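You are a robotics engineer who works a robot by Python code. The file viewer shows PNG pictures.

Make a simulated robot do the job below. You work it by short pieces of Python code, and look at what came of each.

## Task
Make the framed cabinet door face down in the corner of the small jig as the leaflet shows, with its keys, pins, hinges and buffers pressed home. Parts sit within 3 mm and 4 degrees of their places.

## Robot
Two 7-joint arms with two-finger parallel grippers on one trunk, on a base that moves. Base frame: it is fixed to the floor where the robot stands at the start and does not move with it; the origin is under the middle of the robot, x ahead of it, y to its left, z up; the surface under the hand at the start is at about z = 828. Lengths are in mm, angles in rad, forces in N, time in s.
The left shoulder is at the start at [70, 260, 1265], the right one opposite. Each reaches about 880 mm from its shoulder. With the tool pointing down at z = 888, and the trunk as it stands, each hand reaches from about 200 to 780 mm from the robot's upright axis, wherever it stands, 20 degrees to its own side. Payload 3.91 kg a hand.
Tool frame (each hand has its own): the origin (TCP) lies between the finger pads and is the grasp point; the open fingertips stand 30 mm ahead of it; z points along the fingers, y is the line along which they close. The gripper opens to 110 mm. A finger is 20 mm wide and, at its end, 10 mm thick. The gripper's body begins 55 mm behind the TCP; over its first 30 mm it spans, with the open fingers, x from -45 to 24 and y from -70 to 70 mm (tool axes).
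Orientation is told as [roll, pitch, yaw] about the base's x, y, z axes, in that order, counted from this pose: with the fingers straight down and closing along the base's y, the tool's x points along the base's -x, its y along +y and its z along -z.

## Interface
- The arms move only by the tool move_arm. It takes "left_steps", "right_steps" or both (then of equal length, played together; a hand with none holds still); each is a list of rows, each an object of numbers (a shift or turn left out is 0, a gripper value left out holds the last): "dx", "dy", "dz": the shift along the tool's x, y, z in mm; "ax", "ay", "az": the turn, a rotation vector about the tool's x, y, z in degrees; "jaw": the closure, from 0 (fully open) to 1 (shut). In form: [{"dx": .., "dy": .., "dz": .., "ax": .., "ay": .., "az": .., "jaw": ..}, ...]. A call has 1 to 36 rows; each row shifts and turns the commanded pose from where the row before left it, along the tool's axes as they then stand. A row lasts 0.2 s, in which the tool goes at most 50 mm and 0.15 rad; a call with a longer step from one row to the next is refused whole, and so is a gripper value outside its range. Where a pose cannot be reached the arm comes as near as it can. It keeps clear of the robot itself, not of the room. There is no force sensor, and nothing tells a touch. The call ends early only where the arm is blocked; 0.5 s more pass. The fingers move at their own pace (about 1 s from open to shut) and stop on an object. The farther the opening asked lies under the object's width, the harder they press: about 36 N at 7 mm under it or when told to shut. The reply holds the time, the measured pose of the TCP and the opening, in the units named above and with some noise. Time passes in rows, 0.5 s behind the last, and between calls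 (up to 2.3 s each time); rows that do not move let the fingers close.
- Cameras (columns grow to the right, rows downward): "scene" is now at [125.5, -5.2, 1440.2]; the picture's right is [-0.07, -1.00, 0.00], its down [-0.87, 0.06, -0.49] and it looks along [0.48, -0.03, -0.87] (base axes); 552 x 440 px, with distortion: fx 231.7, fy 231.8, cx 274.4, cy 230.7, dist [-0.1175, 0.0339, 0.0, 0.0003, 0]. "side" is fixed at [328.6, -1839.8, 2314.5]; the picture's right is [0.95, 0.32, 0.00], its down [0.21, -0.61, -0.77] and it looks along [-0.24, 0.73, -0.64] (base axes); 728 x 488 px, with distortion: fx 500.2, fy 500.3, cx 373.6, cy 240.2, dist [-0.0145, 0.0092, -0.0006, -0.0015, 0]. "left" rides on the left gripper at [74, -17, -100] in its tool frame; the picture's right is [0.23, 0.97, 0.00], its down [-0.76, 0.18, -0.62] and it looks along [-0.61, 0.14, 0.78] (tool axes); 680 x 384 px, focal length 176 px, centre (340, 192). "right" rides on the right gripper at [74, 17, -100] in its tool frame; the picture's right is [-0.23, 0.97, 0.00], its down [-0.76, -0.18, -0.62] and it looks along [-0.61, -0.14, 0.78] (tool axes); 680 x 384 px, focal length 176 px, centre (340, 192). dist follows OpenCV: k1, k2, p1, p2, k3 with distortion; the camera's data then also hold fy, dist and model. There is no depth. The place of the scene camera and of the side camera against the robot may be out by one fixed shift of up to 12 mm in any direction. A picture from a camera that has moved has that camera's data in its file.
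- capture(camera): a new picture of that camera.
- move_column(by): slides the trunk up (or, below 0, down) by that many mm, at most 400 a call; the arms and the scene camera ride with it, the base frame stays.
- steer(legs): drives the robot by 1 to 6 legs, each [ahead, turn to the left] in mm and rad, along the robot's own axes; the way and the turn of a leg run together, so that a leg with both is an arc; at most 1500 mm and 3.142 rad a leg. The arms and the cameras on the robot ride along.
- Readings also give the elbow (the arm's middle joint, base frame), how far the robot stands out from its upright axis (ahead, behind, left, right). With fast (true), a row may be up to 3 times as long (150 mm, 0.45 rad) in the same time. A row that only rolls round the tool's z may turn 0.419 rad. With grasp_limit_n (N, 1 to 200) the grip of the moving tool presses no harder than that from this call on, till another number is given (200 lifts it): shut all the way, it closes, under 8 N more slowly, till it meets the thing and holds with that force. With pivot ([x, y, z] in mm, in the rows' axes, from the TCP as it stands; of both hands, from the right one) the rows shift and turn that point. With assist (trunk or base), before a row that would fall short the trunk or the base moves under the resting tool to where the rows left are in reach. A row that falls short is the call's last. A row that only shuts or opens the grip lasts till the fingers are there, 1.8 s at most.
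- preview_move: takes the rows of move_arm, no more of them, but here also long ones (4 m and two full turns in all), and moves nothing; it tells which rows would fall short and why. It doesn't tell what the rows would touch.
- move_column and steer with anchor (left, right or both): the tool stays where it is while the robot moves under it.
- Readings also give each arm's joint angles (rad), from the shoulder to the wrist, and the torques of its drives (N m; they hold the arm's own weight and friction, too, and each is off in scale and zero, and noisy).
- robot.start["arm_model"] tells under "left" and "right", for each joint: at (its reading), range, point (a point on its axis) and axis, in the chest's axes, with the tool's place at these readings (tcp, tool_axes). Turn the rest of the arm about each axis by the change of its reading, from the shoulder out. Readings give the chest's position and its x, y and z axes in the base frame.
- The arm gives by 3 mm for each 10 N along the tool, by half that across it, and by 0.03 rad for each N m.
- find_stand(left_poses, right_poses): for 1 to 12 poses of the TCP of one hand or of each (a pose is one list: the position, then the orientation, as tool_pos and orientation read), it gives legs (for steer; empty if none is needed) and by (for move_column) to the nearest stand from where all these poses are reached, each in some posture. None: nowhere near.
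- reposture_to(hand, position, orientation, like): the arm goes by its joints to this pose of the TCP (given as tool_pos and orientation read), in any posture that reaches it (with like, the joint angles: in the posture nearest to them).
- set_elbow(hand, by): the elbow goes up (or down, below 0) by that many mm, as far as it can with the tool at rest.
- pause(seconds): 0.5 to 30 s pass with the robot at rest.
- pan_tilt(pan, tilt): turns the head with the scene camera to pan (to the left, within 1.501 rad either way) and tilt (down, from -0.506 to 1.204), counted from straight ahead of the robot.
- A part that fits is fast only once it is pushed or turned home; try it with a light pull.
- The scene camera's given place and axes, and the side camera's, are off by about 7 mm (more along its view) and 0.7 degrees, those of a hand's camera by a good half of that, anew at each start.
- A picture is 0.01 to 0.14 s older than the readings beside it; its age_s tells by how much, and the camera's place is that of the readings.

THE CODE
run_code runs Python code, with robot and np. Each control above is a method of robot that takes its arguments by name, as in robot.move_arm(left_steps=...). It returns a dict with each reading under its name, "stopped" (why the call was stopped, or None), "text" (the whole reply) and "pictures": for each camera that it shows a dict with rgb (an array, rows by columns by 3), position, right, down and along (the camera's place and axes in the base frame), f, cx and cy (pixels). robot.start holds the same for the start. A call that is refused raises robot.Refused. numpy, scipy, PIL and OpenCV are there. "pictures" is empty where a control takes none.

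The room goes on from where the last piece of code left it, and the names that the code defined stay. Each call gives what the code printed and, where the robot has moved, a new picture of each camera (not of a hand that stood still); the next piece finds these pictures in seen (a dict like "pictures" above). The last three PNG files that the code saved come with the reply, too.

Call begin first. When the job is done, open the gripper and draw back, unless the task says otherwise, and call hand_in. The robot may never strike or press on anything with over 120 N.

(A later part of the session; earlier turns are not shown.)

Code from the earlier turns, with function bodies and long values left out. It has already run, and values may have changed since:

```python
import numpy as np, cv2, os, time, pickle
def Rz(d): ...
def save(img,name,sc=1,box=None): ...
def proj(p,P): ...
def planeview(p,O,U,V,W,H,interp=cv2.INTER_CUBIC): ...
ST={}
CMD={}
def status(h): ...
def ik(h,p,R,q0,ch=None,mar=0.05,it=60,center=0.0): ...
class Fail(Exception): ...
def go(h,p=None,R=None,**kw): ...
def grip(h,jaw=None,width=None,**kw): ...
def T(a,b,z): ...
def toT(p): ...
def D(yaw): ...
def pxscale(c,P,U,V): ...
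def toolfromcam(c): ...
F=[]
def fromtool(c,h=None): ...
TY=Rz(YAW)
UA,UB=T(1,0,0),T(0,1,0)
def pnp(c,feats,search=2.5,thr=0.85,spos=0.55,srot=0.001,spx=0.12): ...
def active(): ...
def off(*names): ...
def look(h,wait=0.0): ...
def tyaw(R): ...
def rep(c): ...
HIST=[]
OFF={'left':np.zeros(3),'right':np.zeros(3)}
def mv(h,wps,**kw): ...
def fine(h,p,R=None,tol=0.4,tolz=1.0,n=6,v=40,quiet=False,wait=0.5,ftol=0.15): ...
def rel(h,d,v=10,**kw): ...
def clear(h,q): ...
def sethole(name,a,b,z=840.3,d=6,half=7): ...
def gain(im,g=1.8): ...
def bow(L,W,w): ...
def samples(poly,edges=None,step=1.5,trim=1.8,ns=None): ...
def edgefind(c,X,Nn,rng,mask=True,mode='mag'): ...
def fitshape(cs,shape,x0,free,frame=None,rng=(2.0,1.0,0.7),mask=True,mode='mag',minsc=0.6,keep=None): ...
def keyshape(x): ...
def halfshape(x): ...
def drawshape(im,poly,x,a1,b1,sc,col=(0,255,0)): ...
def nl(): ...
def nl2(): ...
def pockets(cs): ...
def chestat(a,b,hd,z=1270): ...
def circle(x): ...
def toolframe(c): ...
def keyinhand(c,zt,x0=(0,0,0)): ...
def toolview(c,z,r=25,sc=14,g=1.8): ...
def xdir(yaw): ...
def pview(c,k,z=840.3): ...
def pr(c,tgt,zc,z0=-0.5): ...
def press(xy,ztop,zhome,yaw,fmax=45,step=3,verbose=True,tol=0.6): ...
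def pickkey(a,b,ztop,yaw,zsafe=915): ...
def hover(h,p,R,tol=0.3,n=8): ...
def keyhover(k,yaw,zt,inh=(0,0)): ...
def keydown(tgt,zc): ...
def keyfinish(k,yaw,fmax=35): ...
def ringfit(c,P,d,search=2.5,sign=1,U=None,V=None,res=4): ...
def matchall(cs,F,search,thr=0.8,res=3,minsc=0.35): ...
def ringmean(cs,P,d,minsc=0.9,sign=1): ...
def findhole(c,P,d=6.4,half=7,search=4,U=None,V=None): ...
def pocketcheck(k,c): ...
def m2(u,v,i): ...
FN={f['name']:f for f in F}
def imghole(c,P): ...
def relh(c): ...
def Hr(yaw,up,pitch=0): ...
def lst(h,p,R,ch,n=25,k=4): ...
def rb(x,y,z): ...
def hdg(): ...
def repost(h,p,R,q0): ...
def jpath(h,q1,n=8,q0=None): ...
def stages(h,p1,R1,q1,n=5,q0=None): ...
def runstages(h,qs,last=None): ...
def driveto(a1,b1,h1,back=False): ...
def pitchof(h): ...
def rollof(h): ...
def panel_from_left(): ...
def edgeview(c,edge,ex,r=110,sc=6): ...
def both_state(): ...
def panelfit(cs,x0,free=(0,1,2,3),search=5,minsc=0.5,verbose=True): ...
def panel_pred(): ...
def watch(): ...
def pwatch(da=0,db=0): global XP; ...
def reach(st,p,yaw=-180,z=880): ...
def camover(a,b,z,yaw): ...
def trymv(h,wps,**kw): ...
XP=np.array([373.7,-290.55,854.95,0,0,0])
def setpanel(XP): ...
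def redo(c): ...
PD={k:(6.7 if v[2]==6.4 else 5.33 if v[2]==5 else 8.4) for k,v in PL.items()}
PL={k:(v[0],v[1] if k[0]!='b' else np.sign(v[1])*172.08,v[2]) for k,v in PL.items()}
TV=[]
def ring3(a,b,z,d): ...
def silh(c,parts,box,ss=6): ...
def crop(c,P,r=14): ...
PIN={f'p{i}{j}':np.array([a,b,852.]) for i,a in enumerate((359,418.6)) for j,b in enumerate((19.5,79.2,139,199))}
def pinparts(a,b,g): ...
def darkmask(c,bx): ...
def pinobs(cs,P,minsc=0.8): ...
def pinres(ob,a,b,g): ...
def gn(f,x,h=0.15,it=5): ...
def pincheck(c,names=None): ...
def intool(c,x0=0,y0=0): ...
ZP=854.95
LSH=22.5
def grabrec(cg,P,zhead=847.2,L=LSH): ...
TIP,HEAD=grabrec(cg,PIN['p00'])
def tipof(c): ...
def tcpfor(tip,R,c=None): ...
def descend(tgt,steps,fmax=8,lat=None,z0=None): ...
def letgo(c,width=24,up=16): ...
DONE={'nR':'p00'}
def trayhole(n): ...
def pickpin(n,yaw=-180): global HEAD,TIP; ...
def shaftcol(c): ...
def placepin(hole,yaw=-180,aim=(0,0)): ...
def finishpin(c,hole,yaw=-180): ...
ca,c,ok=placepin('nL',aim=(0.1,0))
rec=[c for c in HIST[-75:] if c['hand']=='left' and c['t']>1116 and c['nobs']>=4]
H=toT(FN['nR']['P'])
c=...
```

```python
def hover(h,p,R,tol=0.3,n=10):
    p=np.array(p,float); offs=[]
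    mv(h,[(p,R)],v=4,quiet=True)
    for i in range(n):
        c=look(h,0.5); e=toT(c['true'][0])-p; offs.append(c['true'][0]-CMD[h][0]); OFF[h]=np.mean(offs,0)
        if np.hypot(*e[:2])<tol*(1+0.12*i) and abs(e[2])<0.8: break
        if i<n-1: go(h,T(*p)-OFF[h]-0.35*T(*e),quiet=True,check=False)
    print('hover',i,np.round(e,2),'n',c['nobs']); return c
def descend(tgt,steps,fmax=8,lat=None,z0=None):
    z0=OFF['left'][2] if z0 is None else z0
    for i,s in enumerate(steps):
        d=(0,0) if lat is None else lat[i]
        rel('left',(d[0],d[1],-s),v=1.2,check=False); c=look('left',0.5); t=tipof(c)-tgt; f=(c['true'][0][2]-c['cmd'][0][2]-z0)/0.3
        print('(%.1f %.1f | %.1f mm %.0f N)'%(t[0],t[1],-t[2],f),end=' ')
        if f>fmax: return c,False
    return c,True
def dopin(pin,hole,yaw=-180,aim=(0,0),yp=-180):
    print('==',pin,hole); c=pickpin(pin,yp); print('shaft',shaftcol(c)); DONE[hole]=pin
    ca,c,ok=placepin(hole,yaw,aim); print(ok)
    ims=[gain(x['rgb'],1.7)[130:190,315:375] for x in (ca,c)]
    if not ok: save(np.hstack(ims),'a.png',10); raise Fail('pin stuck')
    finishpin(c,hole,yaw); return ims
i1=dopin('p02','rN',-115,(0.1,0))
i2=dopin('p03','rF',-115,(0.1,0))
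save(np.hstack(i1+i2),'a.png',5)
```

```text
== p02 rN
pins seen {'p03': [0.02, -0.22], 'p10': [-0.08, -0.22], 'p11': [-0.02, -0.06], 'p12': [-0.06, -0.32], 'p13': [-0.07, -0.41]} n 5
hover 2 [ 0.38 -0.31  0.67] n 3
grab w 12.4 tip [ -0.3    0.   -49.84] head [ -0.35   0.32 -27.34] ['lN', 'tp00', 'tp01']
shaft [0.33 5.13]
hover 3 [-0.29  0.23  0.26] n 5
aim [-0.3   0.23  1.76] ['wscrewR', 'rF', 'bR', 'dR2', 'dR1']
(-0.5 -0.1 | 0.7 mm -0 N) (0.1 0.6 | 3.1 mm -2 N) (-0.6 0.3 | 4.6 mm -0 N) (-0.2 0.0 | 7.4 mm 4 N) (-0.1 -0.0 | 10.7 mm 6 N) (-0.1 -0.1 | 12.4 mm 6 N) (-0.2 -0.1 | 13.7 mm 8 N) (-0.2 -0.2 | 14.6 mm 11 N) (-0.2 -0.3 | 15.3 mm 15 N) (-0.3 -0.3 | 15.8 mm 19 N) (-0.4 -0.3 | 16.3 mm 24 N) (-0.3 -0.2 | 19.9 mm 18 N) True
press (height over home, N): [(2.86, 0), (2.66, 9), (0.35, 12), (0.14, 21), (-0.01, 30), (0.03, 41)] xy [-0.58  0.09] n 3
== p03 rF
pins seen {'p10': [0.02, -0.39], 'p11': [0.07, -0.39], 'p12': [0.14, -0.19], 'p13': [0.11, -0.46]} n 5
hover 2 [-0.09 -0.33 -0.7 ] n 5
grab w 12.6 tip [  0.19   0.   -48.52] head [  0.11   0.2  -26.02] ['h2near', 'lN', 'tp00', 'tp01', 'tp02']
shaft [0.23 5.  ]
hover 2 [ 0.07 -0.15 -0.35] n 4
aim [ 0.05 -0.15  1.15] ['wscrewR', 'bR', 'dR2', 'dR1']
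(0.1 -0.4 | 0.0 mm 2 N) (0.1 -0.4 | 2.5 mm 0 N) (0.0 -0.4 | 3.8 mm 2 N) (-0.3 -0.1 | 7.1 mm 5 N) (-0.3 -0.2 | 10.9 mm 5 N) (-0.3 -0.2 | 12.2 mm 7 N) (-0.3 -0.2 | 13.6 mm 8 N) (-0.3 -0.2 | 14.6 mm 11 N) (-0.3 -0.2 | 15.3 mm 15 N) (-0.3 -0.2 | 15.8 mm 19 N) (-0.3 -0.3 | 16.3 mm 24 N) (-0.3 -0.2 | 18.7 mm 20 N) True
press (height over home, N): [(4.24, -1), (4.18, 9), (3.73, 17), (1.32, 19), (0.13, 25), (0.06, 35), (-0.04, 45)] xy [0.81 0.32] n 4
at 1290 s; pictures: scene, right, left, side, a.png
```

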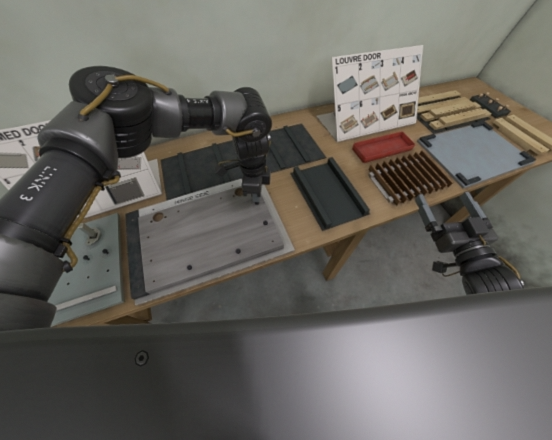

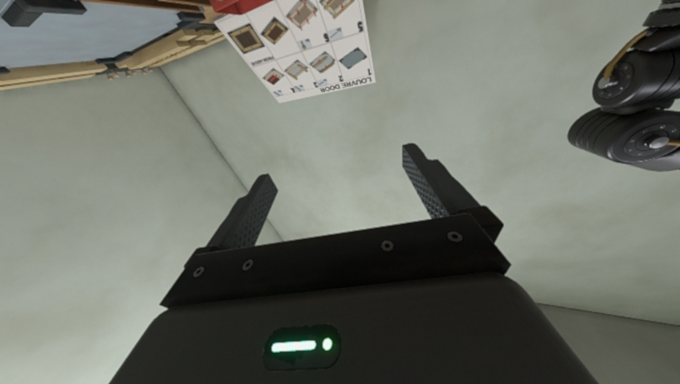

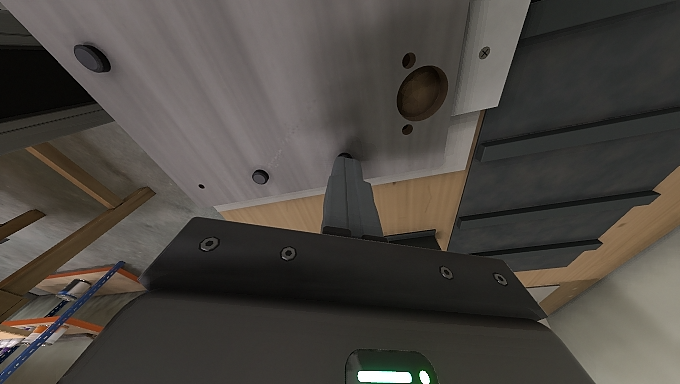

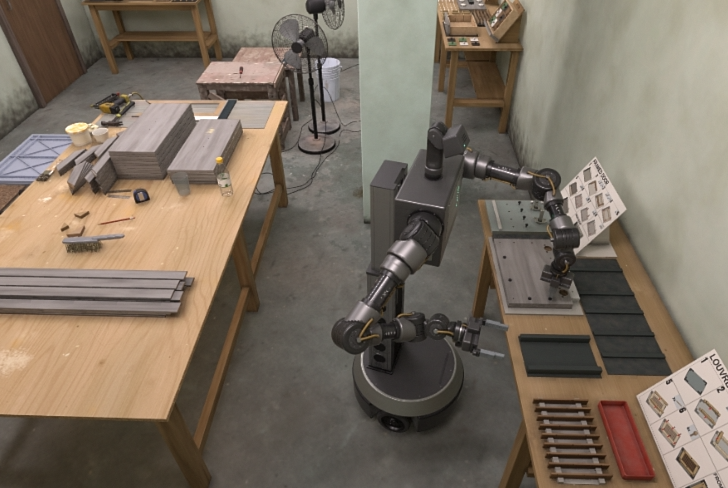

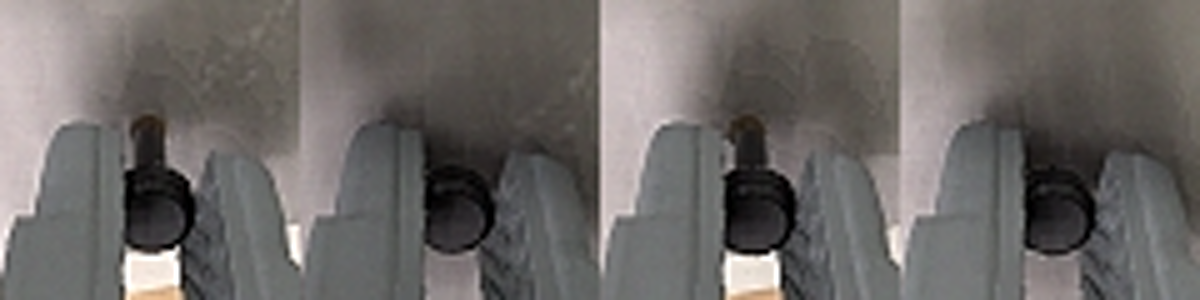

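```python
for n in ('p10','p11','p12','p13'): PIN[n][1]-=0.2
i1=dopin('p10','lN',-180,(0.0,0))
i2=dopin('p11','lF',-180,(0.0,0))
save(np.hstack(i1+i2),'a.png',5)
```

```text
== p10 lN
pins seen {'p11': [0.24, 0.14], 'p12': [0.23, 0.22], 'p13': [0.14, 0.51]} n 10
hover 2 [-0.03 -0.24 -0.08] n 8
grab w 12.5 tip [  0.09   0.   -50.2 ] head [  0.04   0.18 -27.7 ] ['bscrewfar', 'wscrewL', 'h1near', 'lF', 'dL1', 'dL2', 'tp01', 'tp02', 'tp03']
shaft [0.53 5.13]
hover 4 [0.03 0.41 0.  ] n 4
aim [0.07 0.5  1.5 ] ['bscrewnear', 'lF', 'tp00', 'tp01']
(-0.2 0.3 | 0.8 mm -1 N) (-0.1 0.1 | 2.9 mm -1 N) (-0.0 0.0 | 4.0 mm 2 N) (0.4 0.2 | 6.7 mm 6 N) (0.3 0.2 | 10.6 mm 7 N) (0.4 0.1 | 11.8 mm 8 N) (0.3 0.2 | 13.9 mm 7 N) (0.2 0.1 | 14.5 mm 12 N) (0.1 0.1 | 15.5 mm 14 N) (0.1 0.1 | 15.8 mm 19 N) (0.2 0.1 | 18.4 mm 16 N) (0.1 0.1 | 20.1 mm 14 N) True
press (height over home, N): [(2.92, 2), (2.99, 12), (0.73, 15), (0.55, 24), (0.3, 33), (0.38, 43)] xy [-0.37 -0.09] n 3
== p11 lF
pins seen {'p12': [0.12, 0.14], 'p13': [0.07, 0.36]} n 11
hover 1 [-0.21  0.13 -0.13] n 8
grab w 12.7 tip [  0.31   0.   -49.14] head [  0.23  -0.13 -26.64] ['h2near', 'bscrewfar', 'h1near', 'knot', 'lF', 'dL1', 'tp02', 'tp03', 'tp10']
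shaft [0.27 4.93]
hover 5 [ 0.22  0.28 -0.13] n 14
aim [0.18 0.26 1.37] ['knot', 'txt', 'txt', 'txt', 'txt', 'fL', 'fR', 'dL1', 'dL2', 'dR2', 'tp00', 'tp01', 'tp10', 'tp11']
(0.3 0.2 | 1.1 mm -2 N) (0.2 0.1 | 2.2 mm 1 N) (0.2 0.1 | 4.6 mm -0 N) (0.0 0.1 | 7.3 mm 4 N) (0.1 0.2 | 11.0 mm 5 N) (0.0 0.1 | 13.1 mm 4 N) (0.0 0.1 | 14.0 mm 7 N) (-0.0 0.1 | 14.8 mm 10 N) (0.0 0.1 | 15.4 mm 15 N) (0.1 0.1 | 15.9 mm 19 N) (0.0 0.1 | 16.5 mm 23 N) (0.1 0.0 | 19.2 mm 20 N) True
press (height over home, N): [(4.01, 5), (3.92, 14), (2.49, 19), (0.3, 22), (0.2, 32), (0.16, 42)] xy [-0.12  0.01] n 13
at 1391 s; pictures: scene, left, side, a.png
```

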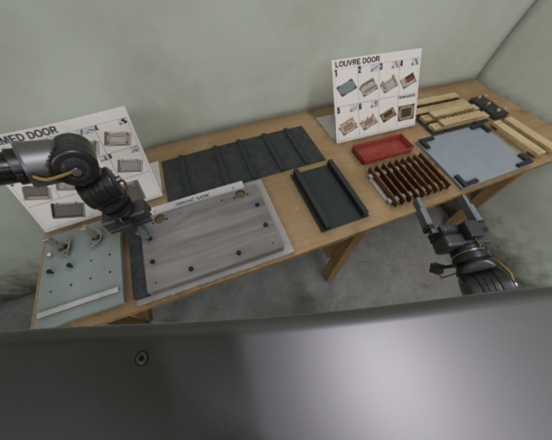

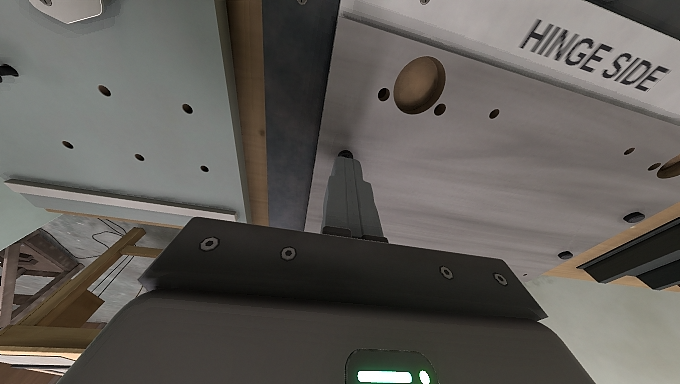

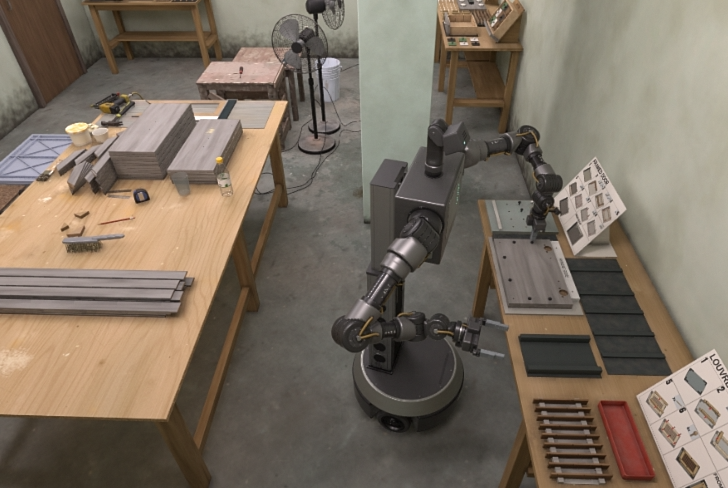

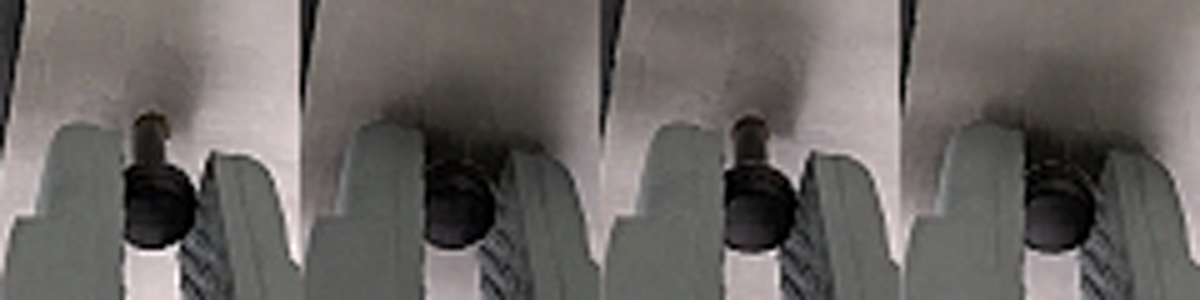

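```python
PIN['p12'][:2]+=[0.1,0.15]; PIN['p13'][:2]+=[0.1,0.3]
i1=dopin('p12','fL',-180,(0.0,0))
i2=dopin('p13','fR',-180,(0.0,0))
save(np.hstack(i1+i2),'a.png',5)
```

```text
== p12 fL
pins seen {'p13': [0.09, -0.27]} n 10
hover 1 [-0.28  0.13 -0.38] n 6
grab w 12.3 tip [  0.42   0.   -48.91] head [  0.32  -0.08 -26.41] ['h2far', 'h2near', 'h1near', 'buf1', 'tp00', 'tp03', 'tp10', 'tp11']
shaft [0.3  4.87]
hover 7 [-0.33  0.07  0.32] n 14
aim [-0.27  0.08  1.82] ['bscrewfar', 'wscrewL', 'wscrewR', 'txt', 'txt', 'txt', 'fR', 'dL1', 'dL2', 'dR2', 'dR1', 'tp00', 'tp01', 'tp10']
(-0.2 -0.1 | 0.6 mm 0 N) (0.0 -0.2 | 3.0 mm -1 N) (0.4 0.2 | 5.1 mm -2 N) (0.2 0.1 | 8.8 mm -0 N) (0.2 0.1 | 11.0 mm 6 N) (0.2 0.1 | 13.9 mm 2 N) (0.2 0.1 | 14.0 mm 7 N) (0.2 0.0 | 14.7 mm 11 N) (0.2 0.0 | 15.2 mm 15 N) (0.2 0.0 | 15.8 mm 19 N) (0.2 -0.0 | 18.8 mm 15 N) True
press (height over home, N): [(4.02, 3), (4.17, 14), (3.45, 21), (0.16, 20), (0.07, 30), (-0.01, 40)] xy [-1.08  0.58] n 9
== p13 fR
pins seen {} n 10
hover 5 [-0.36 -0.19 -0.25] n 9
grab w 12.4 tip [  0.52   0.   -48.97] head [  0.44   0.26 -26.47] ['h2far', 'h2near', 'h1far', 'h1near', 'buf1', 'tp00', 'tp01', 'tp10', 'tp11', 'tp12']
shaft [0.32 4.97]
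hover 5 [ 0.07  0.11 -0.02] n 8
aim [-0.07  0.06  1.48] ['wscrewR', 'txt', 'txt', 'txt', 'txt', 'dL1', 'dL2', 'dR1']
(-0.1 -0.3 | 0.9 mm -1 N) (-0.0 -0.4 | 2.0 mm 2 N) (0.2 -0.4 | 3.4 mm 4 N) (-0.2 0.0 | 6.4 mm 7 N) (-0.1 -0.1 | 10.0 mm 9 N) (-0.1 -0.1 | 11.7 mm 9 N) (-0.1 -0.0 | 13.4 mm 9 N) (-0.1 -0.1 | 14.2 mm 13 N) (-0.2 -0.1 | 14.8 mm 17 N) (-0.1 -0.1 | 15.3 mm 21 N) (-0.2 -0.1 | 15.9 mm 25 N) (-0.1 -0.1 | 18.9 mm 21 N) True
press (height over home, N): [(3.65, 2), (3.54, 11), (3.51, 21), (0.29, 20), (0.17, 30), (0.12, 40)] xy [-0.02 -0.64] n 8
at 1505 s; pictures: scene, right, left, side, a.png
```

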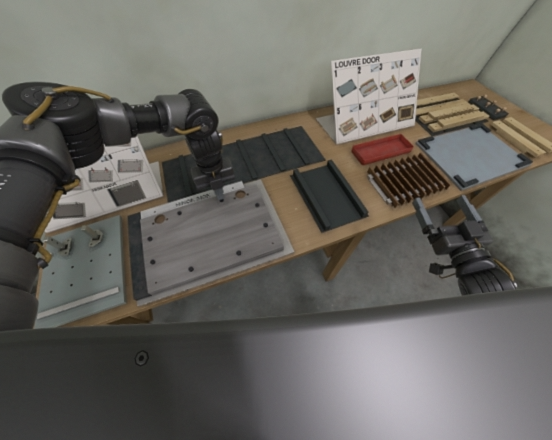

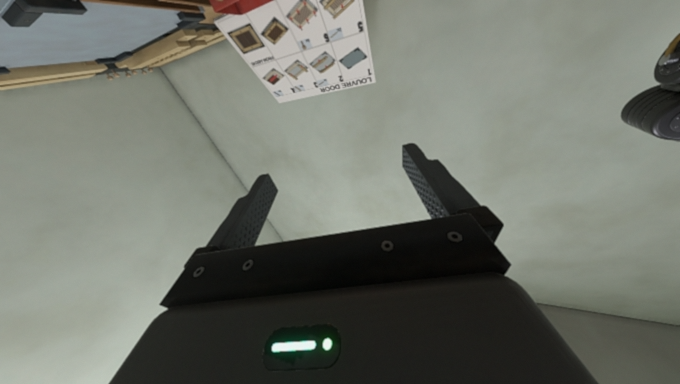

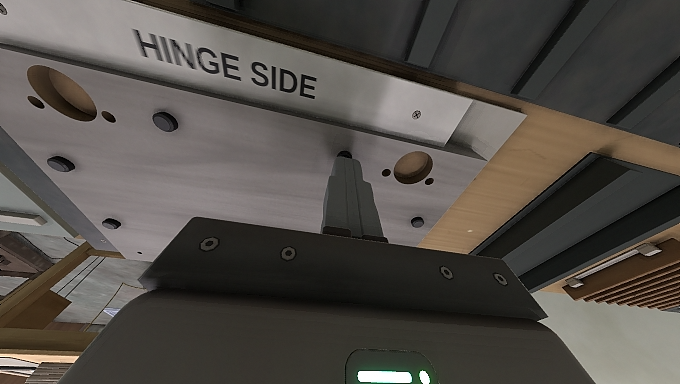

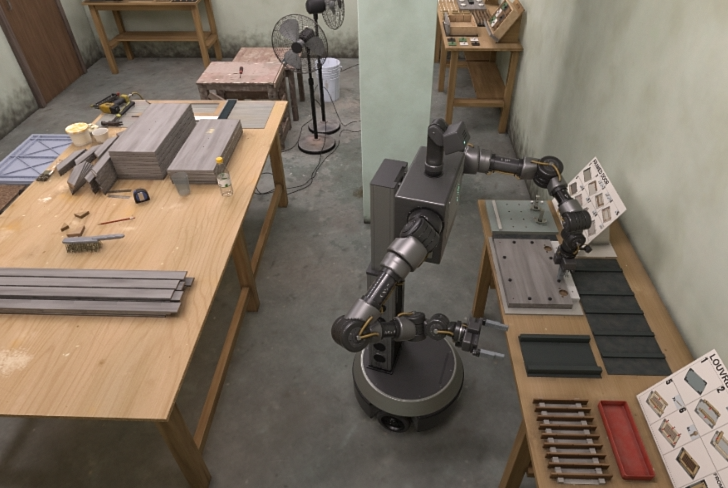

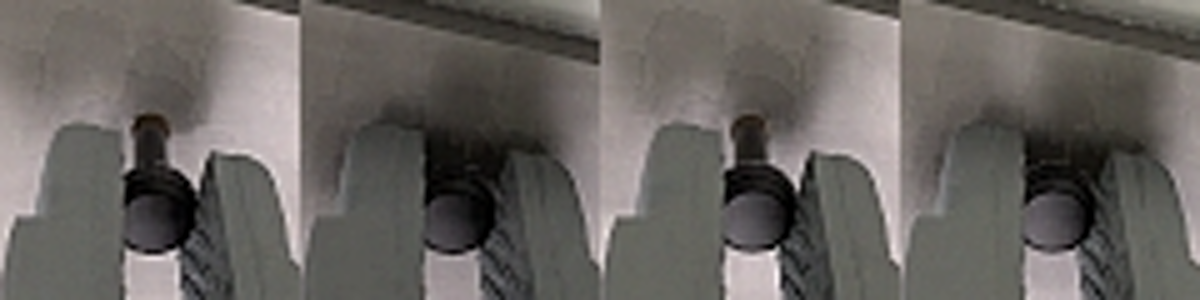

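```python
def hingepose(k):
    f_,n_=[toT([f for f in F if f['name']==k+s][0]['P']) for s in('far','near')]; return f_,n_
print(hingepose('h1'),hingepose('h2'))
mv('left',[((474,-360,960),None),((420,-100,980),D(-200)),((440,30,980),D(-250))],v=30,jaw=1-40/110,quiet=True)
HV=[look('left',0.6)]
for p,y in (((487.8,51,975),-285.1),((487.8,51,950),-285.1)):
    q,e=ik('left',T(*p),D(y),ST['left_joint angles']); print(np.round(q,2),round(e,2),clear('left',q))
    mv('left',[(p,D(y))],v=20,quiet=True); c=look('left',0.6); HV.append(c); print(rep(c),c['seen'])
save(gain(np.vstack([HV[0]['rgb'][:260],HV[2]['rgb'][:260]]),1.5),'a.png',1.8)
```

```text
(array([512.736, 149.191, 848.888]), array([467.817, 153.27 , 848.726])) (array([513.279,  59.632, 848.955]), array([470.059,  71.316, 849.214]))
[ 1.94  1.08 -2.26  1.6  -1.21  0.16 -2.63] 0.01 {'leaf': 116, 'wall': 269, 'elbow': array([ 294.,  164., 1317.])}
true [487.13  49.37 974.9 ] yaw 74.72 -cmd [-0.72 -2.58  2.68] [-0.11 -0.03 -0.18] -read [ 0.11 -0.91  0.9 ] n 35 w 40.0 ['h2far', 'h2near', 'h1far', 'h1near', 'knot', 'lf', 'lf', 'lf', 'lf', 'lf', 'lf', 'lf', 'lf', 'lf', 'lf', 'lf', 'lf', 'lf', 'lf', 'lf', 'lf', 'lf', 'lf', 'lf', 'lf', 'lf', 'lf', 'lf', 'lf', 'lf', 'tp00', 'tp01', 'tp02', 'tp10', 'tp11']
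[ 1.87  1.08 -2.24  1.58 -1.16  0.13 -2.63] 0.01 {'leaf': 104, 'wall': 269, 'elbow': array([ 298.,  162., 1304.])}
true [487.56  50.1  949.71] yaw 74.73 -cmd [-0.3  -1.85  2.49] [-0.09 -0.05 -0.17] -read [0.74 0.49 0.71] n 29 w 40.0 ['h2near', 'h1far', 'h1near', 'knot', 'lf', 'lf', 'lf', 'lf', 'lf', 'lf', 'lf', 'lf', 'lf', 'lf', 'lf', 'lf', 'lf', 'lf', 'lf', 'lf', 'lf', 'lf', 'lf', 'lf', 'tp00', 'tp01', 'tp02', 'tp10', 'tp11']
at 1514 s; pictures: scene, right, left, side, a.png
```

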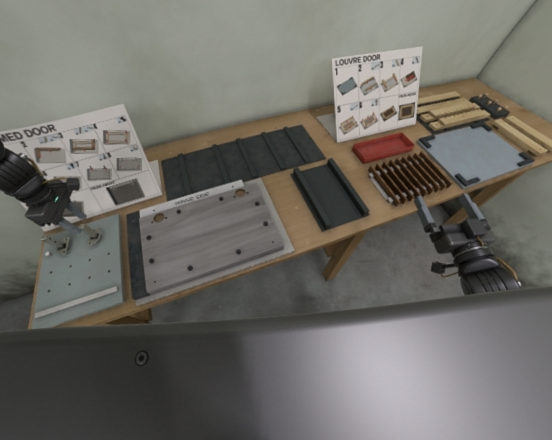

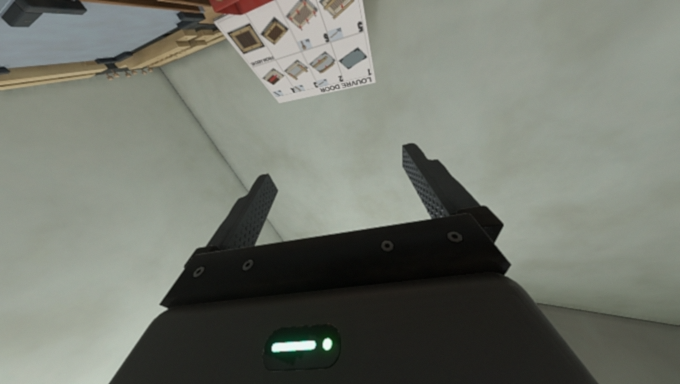

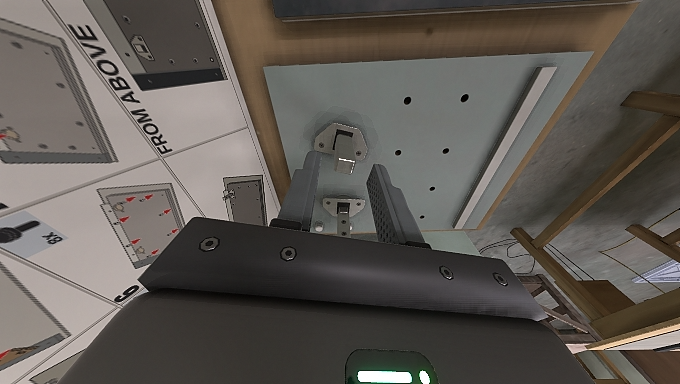

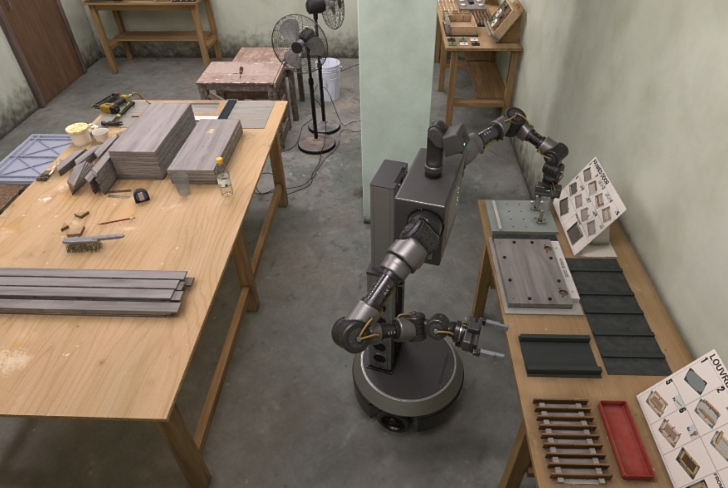

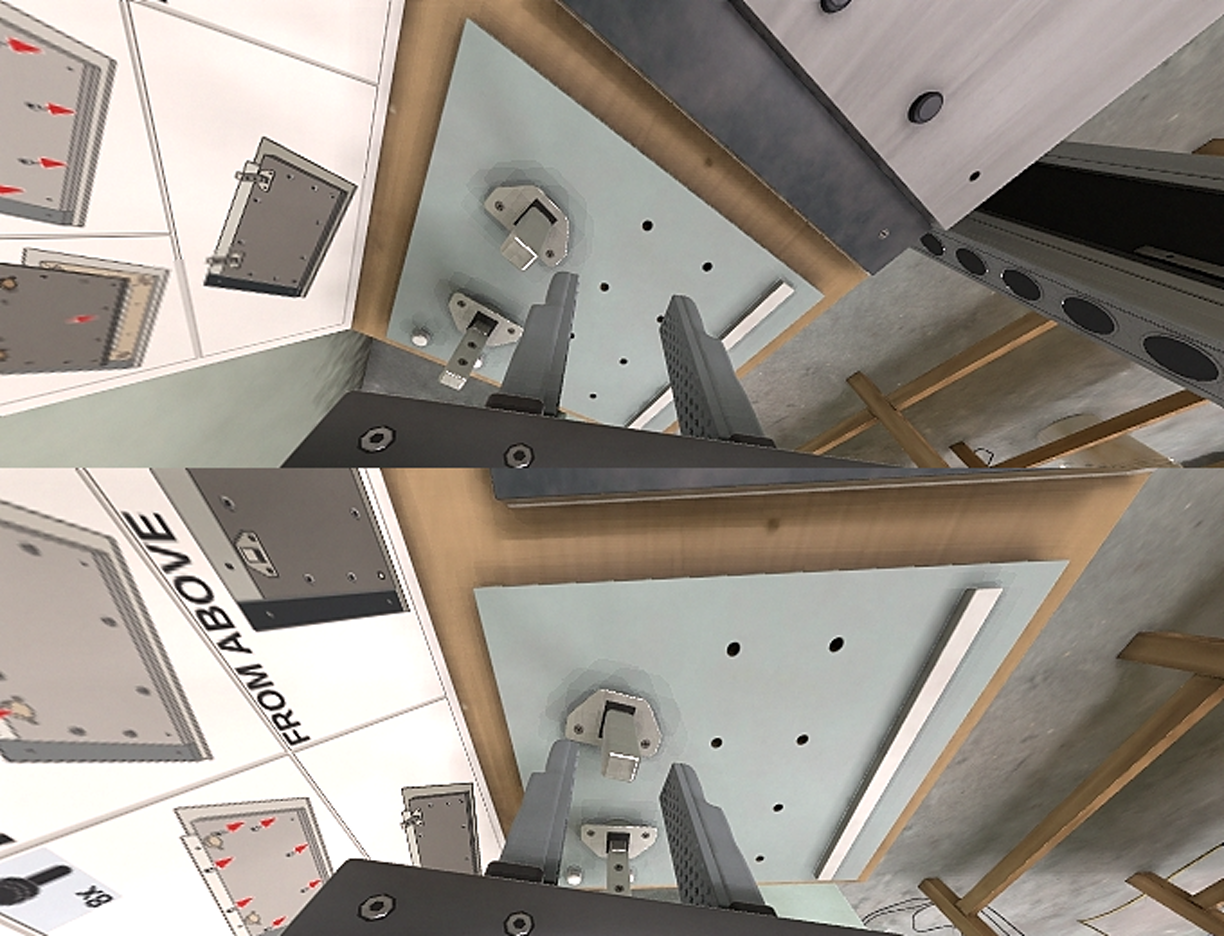

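```python
def hframe(k):
    f_,n_=hingepose(k); m=(f_+n_)/2; d=(f_-n_)[:2]; d/=np.linalg.norm(d); nrm=np.array([-d[1],d[0]])*(1 if k=='h1' else -1)
    return np.array([m[0],m[1],848.8,np.degrees(np.arctan2(nrm[1],nrm[0]))])
HG={k:hframe(k) for k in('h1','h2')}; print(HG)
def hview(c,x,dz=0,r=36,sc=7,g=1.5,o=(8,0)):
    R=Rz(x[3]); O=np.array([x[0],x[1],x[2]+dz])+R@[o[0]+r,o[1]+r,0]
    im=gain(planeview(c,T(*O),T(*(R@[0,-1,0]))/sc,T(*(R@[-1,0,0]))/sc,2*r*sc,2*r*sc),g).copy()
    def px(u,v): return (int(round((o[1]+r-v)*sc)),int(round((o[0]+r-u)*sc)))
    if dz==0:
        for v in(22.5,-22.5): cv2.circle(im,px(0,v),int(3.8*sc),(0,255,0),1)
    else: cv2.rectangle(im,px(21.3,8),px(7.3,-8),(0,255,0),1)
    return im
views=[HV[0],HV[1],HV[2],TV[3]]
save(np.vstack([np.hstack([hview(c,HG['h2'],0,36,4) for c in views]),np.hstack([hview(c,HG['h2'],62.4,18,8,o=(14,0)) for c in views]),np.hstack([hview(c,HG['h1'],0,36,4) for c in [HV[0],HV[2],TV[4],TV[5]]]),np.hstack([hview(c,HG['h1'],62.4,18,8,o=(14,0)) for c in [HV[0],HV[2],TV[4],TV[5]]])]),'a.png')
```

```text
{'h1': array([490.277, 151.23 , 848.8  ,  84.81 ]), 'h2': array([ 491.669,   65.474,  848.8  , -105.127])}
at 1514 s; pictures: a.png
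```

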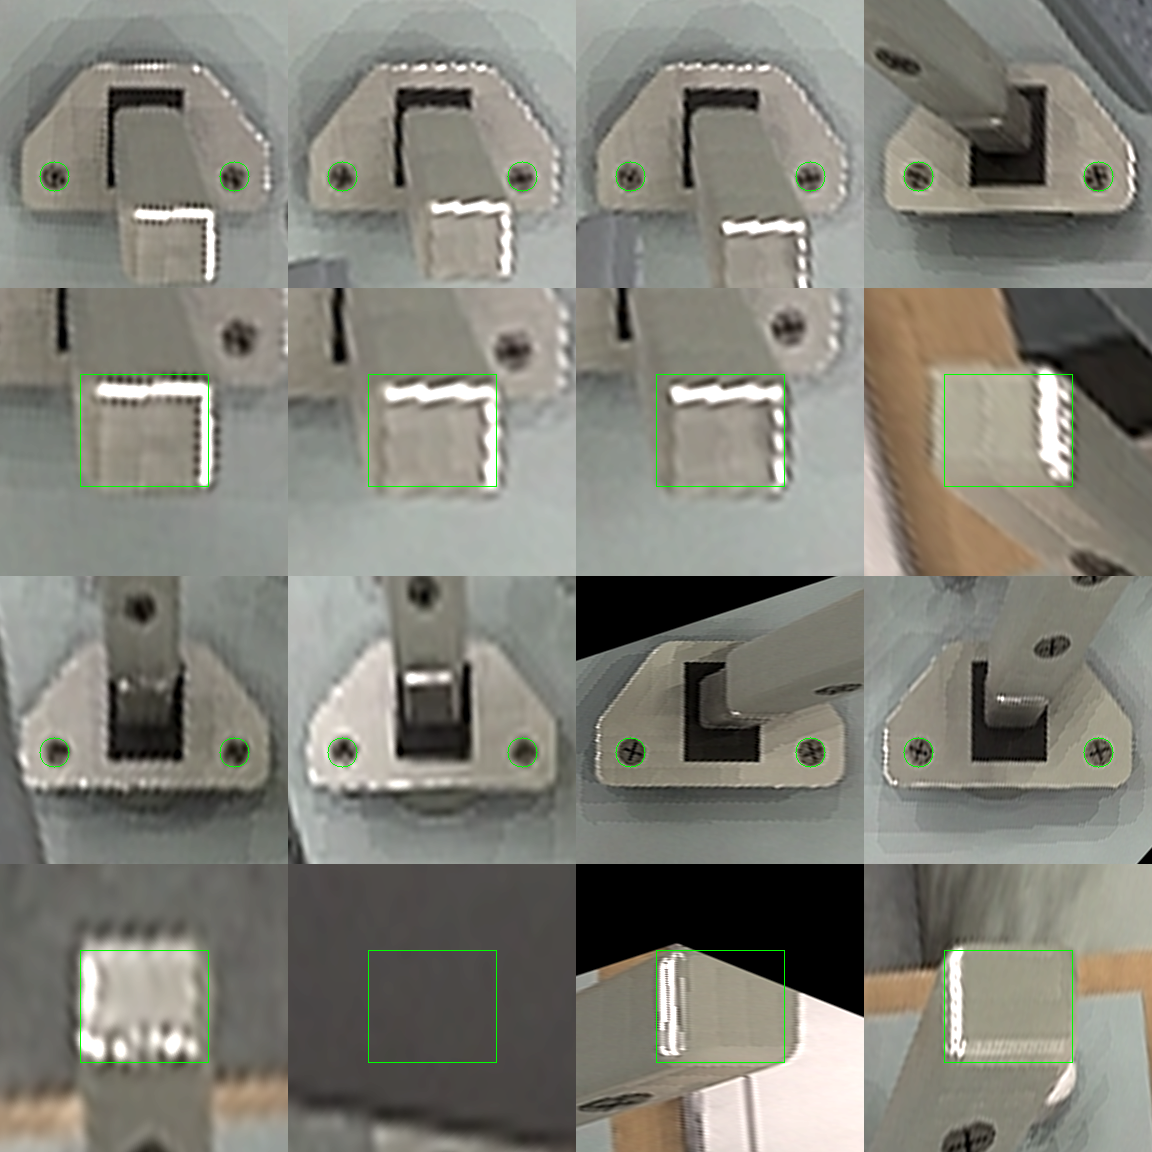

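```python
def pickhinge(k,yaw):
    global HIN
    x=HG[k]; P=np.r_[x[:2]+(Rz(x[3])@[14.3,0,0])[:2],900]; R=D(yaw)
    c=fine('left',(P[0],P[1],948),R,tol=0.7,v=10,quiet=True)
    mv('left',[((P[0],P[1],904),None)],v=6,quiet=True)
    c=fine('left',P,R,tol=0.6,v=4,quiet=True,n=3,ftol=0.12)
    c=hover('left',P,None,tol=0.35); print(rep(c)); off(k)
    grip('left',1.0,quiet=True); cg=look('left',0.6); print(rep(cg))
    p,A=toolframe(cg); v=A.T@(T(*x[:3])-p); print('screw mid in tool',np.round(v,2),'yaw diff',round((x[3]-tyaw(cg['true'][1]))%360-180,2)); HIN=np.array([v[0],0,v[2]])
    if not 13<cg['w']<17: raise Fail('width')
    rel('left',(0,0,5),v=2); rel('left',(0,0,25),v=6); c=look('left',0.6); return cg,c
def hhand(c,r=36,sc=8,g=1.6):
    p,A=toolframe(c); O=p+A@(HIN+[8+r,r,0]); im=gain(planeview(c,O,-A[:,1]/sc,-A[:,0]/sc,2*r*sc,2*r*sc),g).copy()
    px=lambda u,v:(int(round((r-v)*sc)),int(round((8+r-u)*sc)))
    for v in(22.5,-22.5): cv2.circle(im,px(0,v),int(3.8*sc),(0,255,0),1)
    cv2.rectangle(im,px(22,9.3),px(-2.3,-9.3),(0,255,0),1); cv2.line(im,px(27.5,15),px(27.5,-15),(255,0,0),1)
    return im
cg,c=pickhinge('h2',HG['h2'][3]-180)
save(np.hstack([hhand(cg),hhand(c)]),'a.png')
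```

```text
hover 7 [-0.33  0.55 -0.14] n 13
true [487.6   52.22 899.86] yaw 74.73 -cmd [-0.23 -1.51  2.34] [-0.05 -0.04 -0.37] -read [-1.11 -0.58 -0.04] n 13 w 40.0
true [487.4   51.34 899.68] yaw 74.75 -cmd [-0.43 -2.39  2.16] [ 0.02  0.17 -0.36] -read [ 0.23 -0.15  0.58] n 12 w 16.2
screw mid in tool [-14.78   0.54 -50.87] yaw diff 0.12
at 1533 s; pictures: scene, left, side, a.png
```

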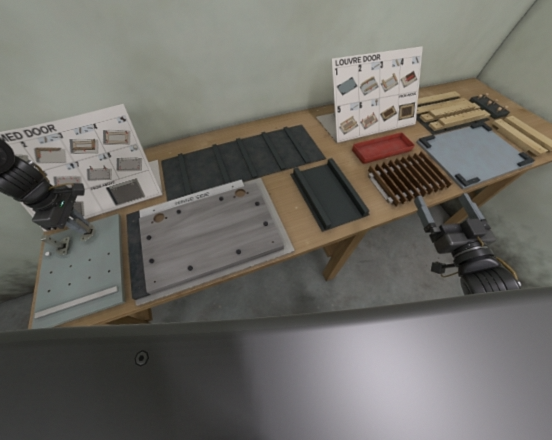

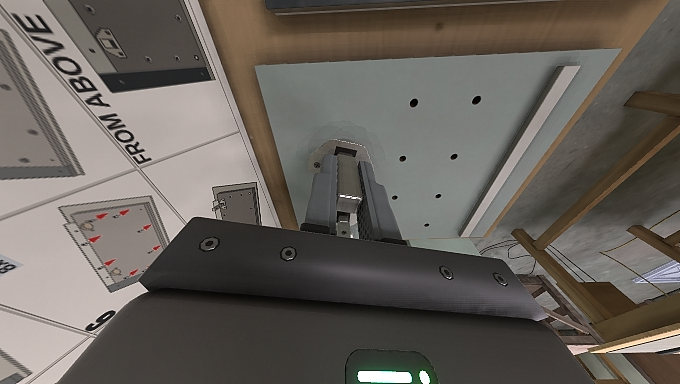

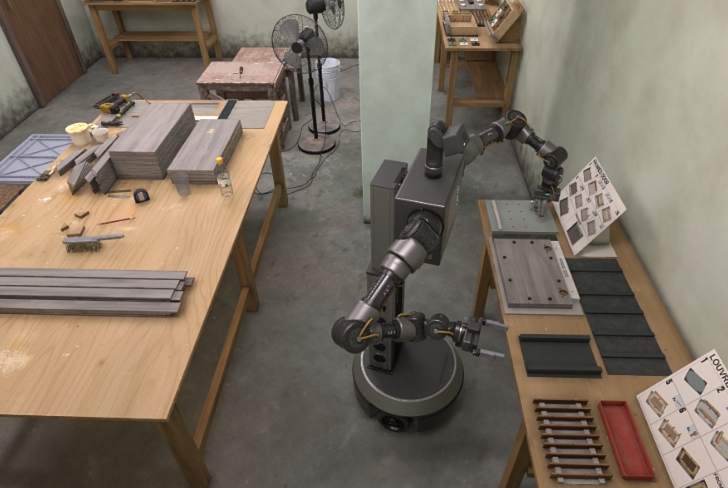

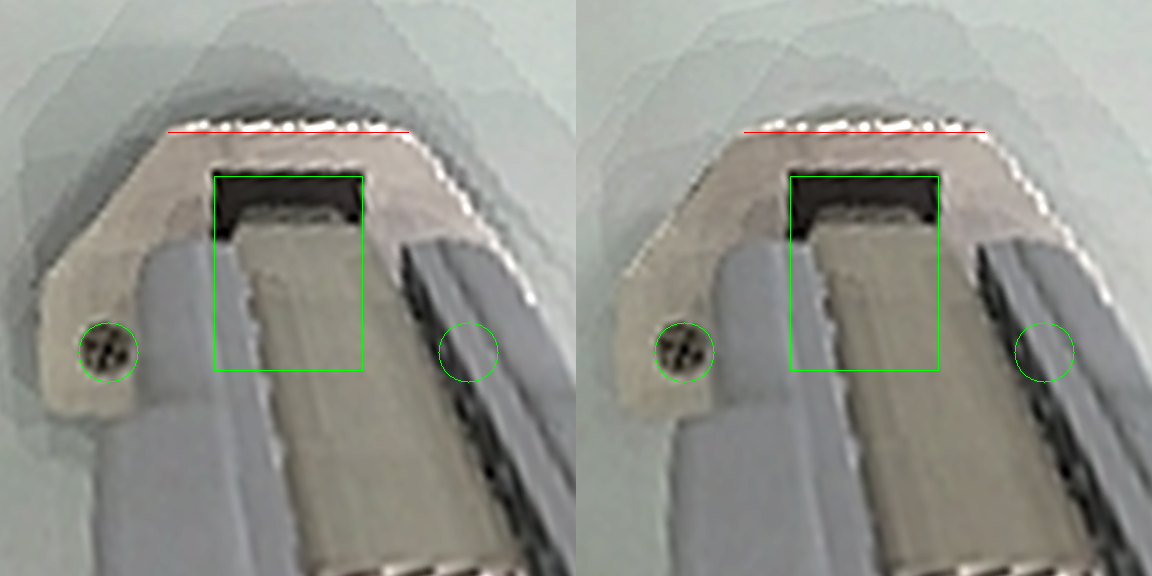

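```python
def inhand(cpre,x,c):
    out=[]
    Rh=TY@Rz(x[3]); p,A=toolframe(c)
    for (u,v,hu,hv) in ((0,22.5,4.5,3.5),(22,8,4,4),(22,-8,4,4),(22,0,3,12)):
        sc=8
        def im(cc,O,M,m): return planeview(cc,O+M@[u+hu+m,v+hv+m,0],-M[:,1]/sc,-M[:,0]/sc,int(2*(hv+m)*sc)+1,int(2*(hu+m)*sc)+1).astype(np.float32).mean(2)
        t=im(cpre,T(*x[:3]),Rh,0); s=im(c,p+A@HIN,A,2); S=cv2.matchTemplate(s,t,cv2.TM_CCOEFF_NORMED); j,i=np.unravel_index(S.argmax(),S.shape)
        out.append((u,v,-(j-16)/sc,-(i-16)/sc,round(float(S.max()),2)))
    return out
cpre=[x for x in HIST[-8:] if x['w']>30][-1]
for o in inhand(cpre,HG['h2'],c): print(o)
for o in inhand(HV[2],HG['h2'],c): print(o)
```

```text
(0, 22.5, np.float64(1.625), np.float64(0.875), 0.43)
(22, 8, np.float64(0.75), np.float64(0.25), 0.98)
(22, -8, np.float64(0.75), np.float64(0.25), 0.98)
(22, 0, np.float64(0.75), np.float64(0.375), 0.98)
(0, 22.5, np.float64(0.75), np.float64(0.125), 0.91)
(22, 8, np.float64(0.75), np.float64(0.25), 0.98)
(22, -8, np.float64(0.875), np.float64(0.25), 0.97)
(22, 0, np.float64(0.75), np.float64(0.25), 0.97)
at 1533 s; pictures: none, as the robot has not moved
```

```python
HIN=HIN+[0.75,0.25,0]
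R=D(-180)
mv('left',[((487,51,975),None),((440,-80,975),D(-230)),((420,-300,960),R),((410,-425,940),R)],v=25,quiet=True)
c=look('left',0.6); print(rep(c),c['seen'])
def checkholes(c,names):
    keep=[f for f in active() if f['name'] not in PL]; c2=dict(c); fromtool(c2); pnp(c2,keep)
    for n in names:
        r=ringfit(c2,FN[n]['P'],PD[n],2.5); print(n,None if r is None else (np.round(toT(r[0]-FN[n]['P'])[:2],2),round(r[1],2)),c2['nobs'])
checkholes(c,['dR1','dR2','dL1','dL2'])
mv('left',[((440,-425,940),R)],v=25,quiet=True)
c=look('left',0.6); print(rep(c),c['seen']); checkholes(c,['dR1','dR2','dL1','dL2'])
for o in inhand(HV[2],HG['h2'],c): print(o)
save(gain(c['rgb'][:260],1.6),'a.png',1.8)
```

```text
true [ 409.93 -423.93  939.43] yaw 179.65 -cmd [-0.19 -1.    1.91] [ 0.05  0.04 -0.35] -read [ 1.11  0.34 -0.67] n 4 w 16.2 ['bscrewnear', 'bL', 'dR2', 'dR1']
dR1 (array([-0.55, -0.44]), np.float32(0.94)) 1
dR2 (array([-0.42, -0.42]), np.float32(0.9)) 1
dL1 None 1
dL2 None 1
true [ 439.41 -423.84  940.29] yaw 179.60 -cmd [-0.71 -0.91  2.77] [ 0.15  0.03 -0.4 ] -read [-0.42  0.5  -0.01] n 5 w 16.2 ['wscrewR', 'bL', 'dL2', 'dR2', 'dR1']
dR1 (array([-0.36, -0.34]), np.float32(0.95)) 1
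dR2 (array([-0.36, -0.39]), np.float32(0.9)) 1
dL1 None 1
dL2 (array([-0.47, -0.47]), np.float32(0.92)) 1
(0, 22.5, np.float64(0.0), np.float64(0.125), 0.79)
(22, 8, np.float64(0.125), np.float64(-0.25), 0.86)
(22, -8, np.float64(0.25), np.float64(2.0), 0.74)
(22, 0, np.float64(0.125), np.float64(0.25), 0.74)
at 1540 s; pictures: scene, left, side, a.png
```

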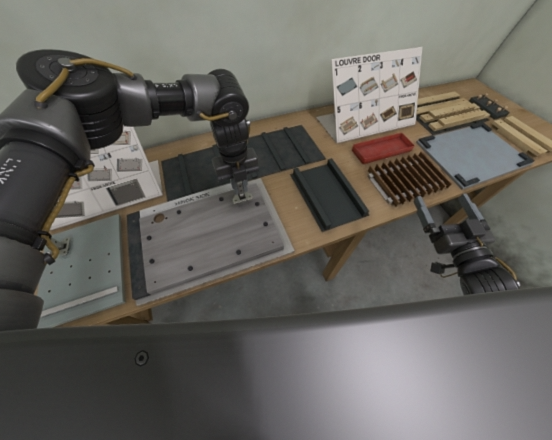

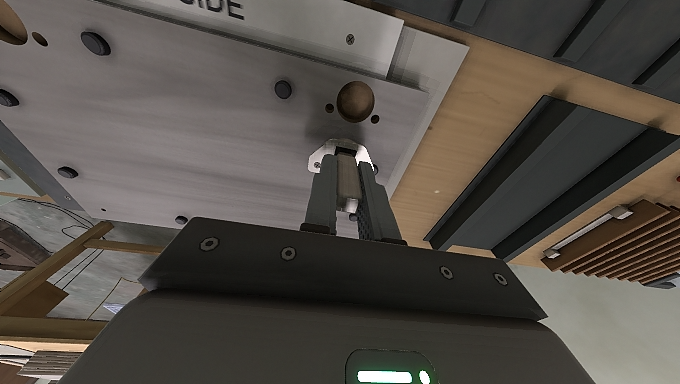

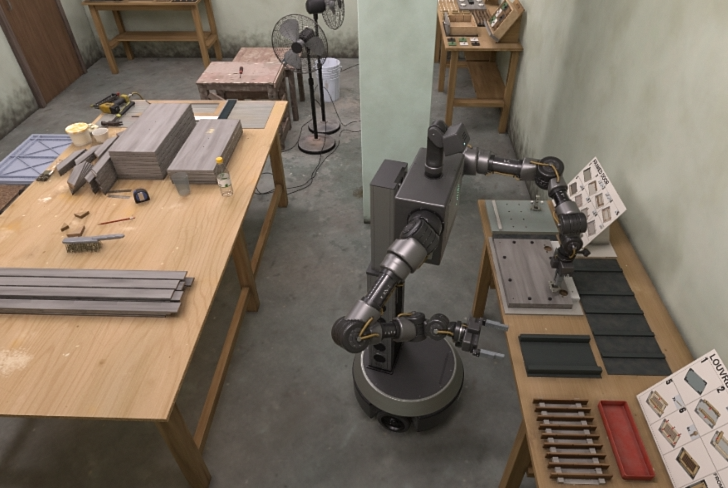

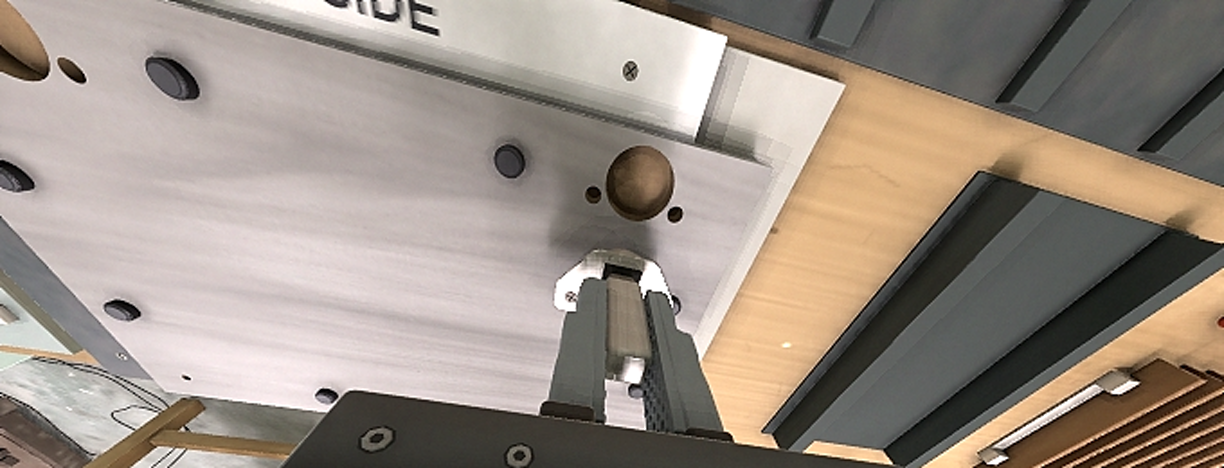

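```python
def fixedonly(c):
    keep=[f for f in active() if f['name'] not in PL]; c2=dict(c); fromtool(c2); pnp(c2,keep); c2['true']=toolfromcam(c2); return c2
cand=[x for x in HIST if x['hand']=='left' and x['t']>1395 and toT(x['true'][0])[1]<-90]
cf=[fixedonly(x) for x in cand[::3]]; cf=[x for x in cf if x['nobs']>=4]; print(len(cf),[x['nobs'] for x in cf])
PLall=dict(PL); PL={k:(v[0],v[1],PD[k]) for k,v in PLall.items() if k[0] in 'bd'}
XP2=panelfit(cf,XP[:4],free=(0,1,3),verbose=False); print(XP2); print(panelfit(cf,XP[:4],free=(0,1,2,3),verbose=False))
PL=PLall
for x in cf[::2]:
    print(np.round(toT(x['true'][0])),[(n,np.round(toT(r[0]-FN[n]['P'])[:2],2).tolist()) for n in ('dL1','dL2','dR2','dR1') for r in [ringfit(x,FN[n]['P'],PD[n],2.5)] if r is not None and pxscale(x,FN[n]['P'],UA,UB)>0.7])
```

```text
20 [10, 8, 9, 9, 9, 6, 9, 8, 6, 6, 5, 5, 5, 5, 5, 5, 5, 5, 5, 5]
[ 373.259 -290.789  854.95    -0.003    0.       0.   ]
[ 373.264 -290.793  855.037   -0.006    0.       0.   ]
[ 473. -221.  912.] [('dL1', [-0.44, -0.27]), ('dL2', [-0.46, -0.27])]
[ 473. -220.  905.] [('dL1', [-0.48, -0.24]), ('dL2', [-0.44, -0.27])]
[ 474. -221.  901.] [('dL1', [-0.5, -0.24]), ('dL2', [-0.44, -0.27])]
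[ 474. -220.  889.] [('dL1', [-0.47, -0.22]), ('dL2', [-0.5, -0.3])]
[ 473. -220.  895.] [('dL1', [-0.34, -0.35]), ('dL2', [-0.32, -0.28])]
[ 474. -360.  912.] [('dL1', [-0.68, 0.01]), ('dL2', [-0.65, -0.03]), ('dR1', [-0.38, -0.35])]
[ 474. -360.  906.] [('dL1', [-0.44, -0.11]), ('dL2', [-0.46, -0.07]), ('dR1', [-0.64, -0.41])]
[ 474. -360.  892.] [('dL2', [-0.47, -0.07]), ('dR1', [-0.76, -0.52])]
[ 473. -361.  885.] [('dL2', [-0.61, 0.01]), ('dR1', [-0.4, -0.36])]
[ 474. -361.  894.] [('dL2', [-0.66, 0.04]), ('dR2', [-0.4, -0.36]), ('dR1', [-0.35, -0.31])]
at 1540 s; pictures: none, as the robot has not moved
```

```python
XP=np.array([373.28,-290.85,854.95,0,0,0]); setpanel(XP); off(*DONE.keys())
TIP=HIN+[0,0,-12.4]
def aimhinge(side):
    off('d'+side); tgt=np.array([XP[0]+94.1,XP[1]+(135 if side=='L' else -135),ZP]); R=D(-180)
    mv('left',[(tcpfor(tgt+[0,0,20],R),R)],v=15,quiet=True)
    c=fine('left',tcpfor(tgt+[0,0,8],R),R,tol=0.7,v=6,ftol=0.12)
    c=hover('left',tcpfor(tgt+[0,0,2],R,c),None,tol=0.3); print('aim',np.round(tipof(c)-tgt,2),'yaw',round(tyaw(c['true'][1]),2),c['seen']); return tgt,c
tgt,c=aimhinge('R'); save(gain(c['rgb'],1.6)[115:215,295:395],'a.png',8)
```

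```text
left fine 1 err [0.49 0.35 0.51] true [ 481.89 -425.75  926.73] yaw -179.94 -cmd [-0.51 -0.7   2.65] [0.12 0.04 0.09] -read [-0.5   0.47  0.93] n 6 w 16.2
hover 0 [ 0.23  0.01 -0.1 ] n 6
aim [ 0.25 -0.03  1.89] yaw -179.98 ['wscrewR', 'txt', 'txt', 'txt', 'txt', 'dL2']
at 1545 s; pictures: scene, right, left, side, a.png
```

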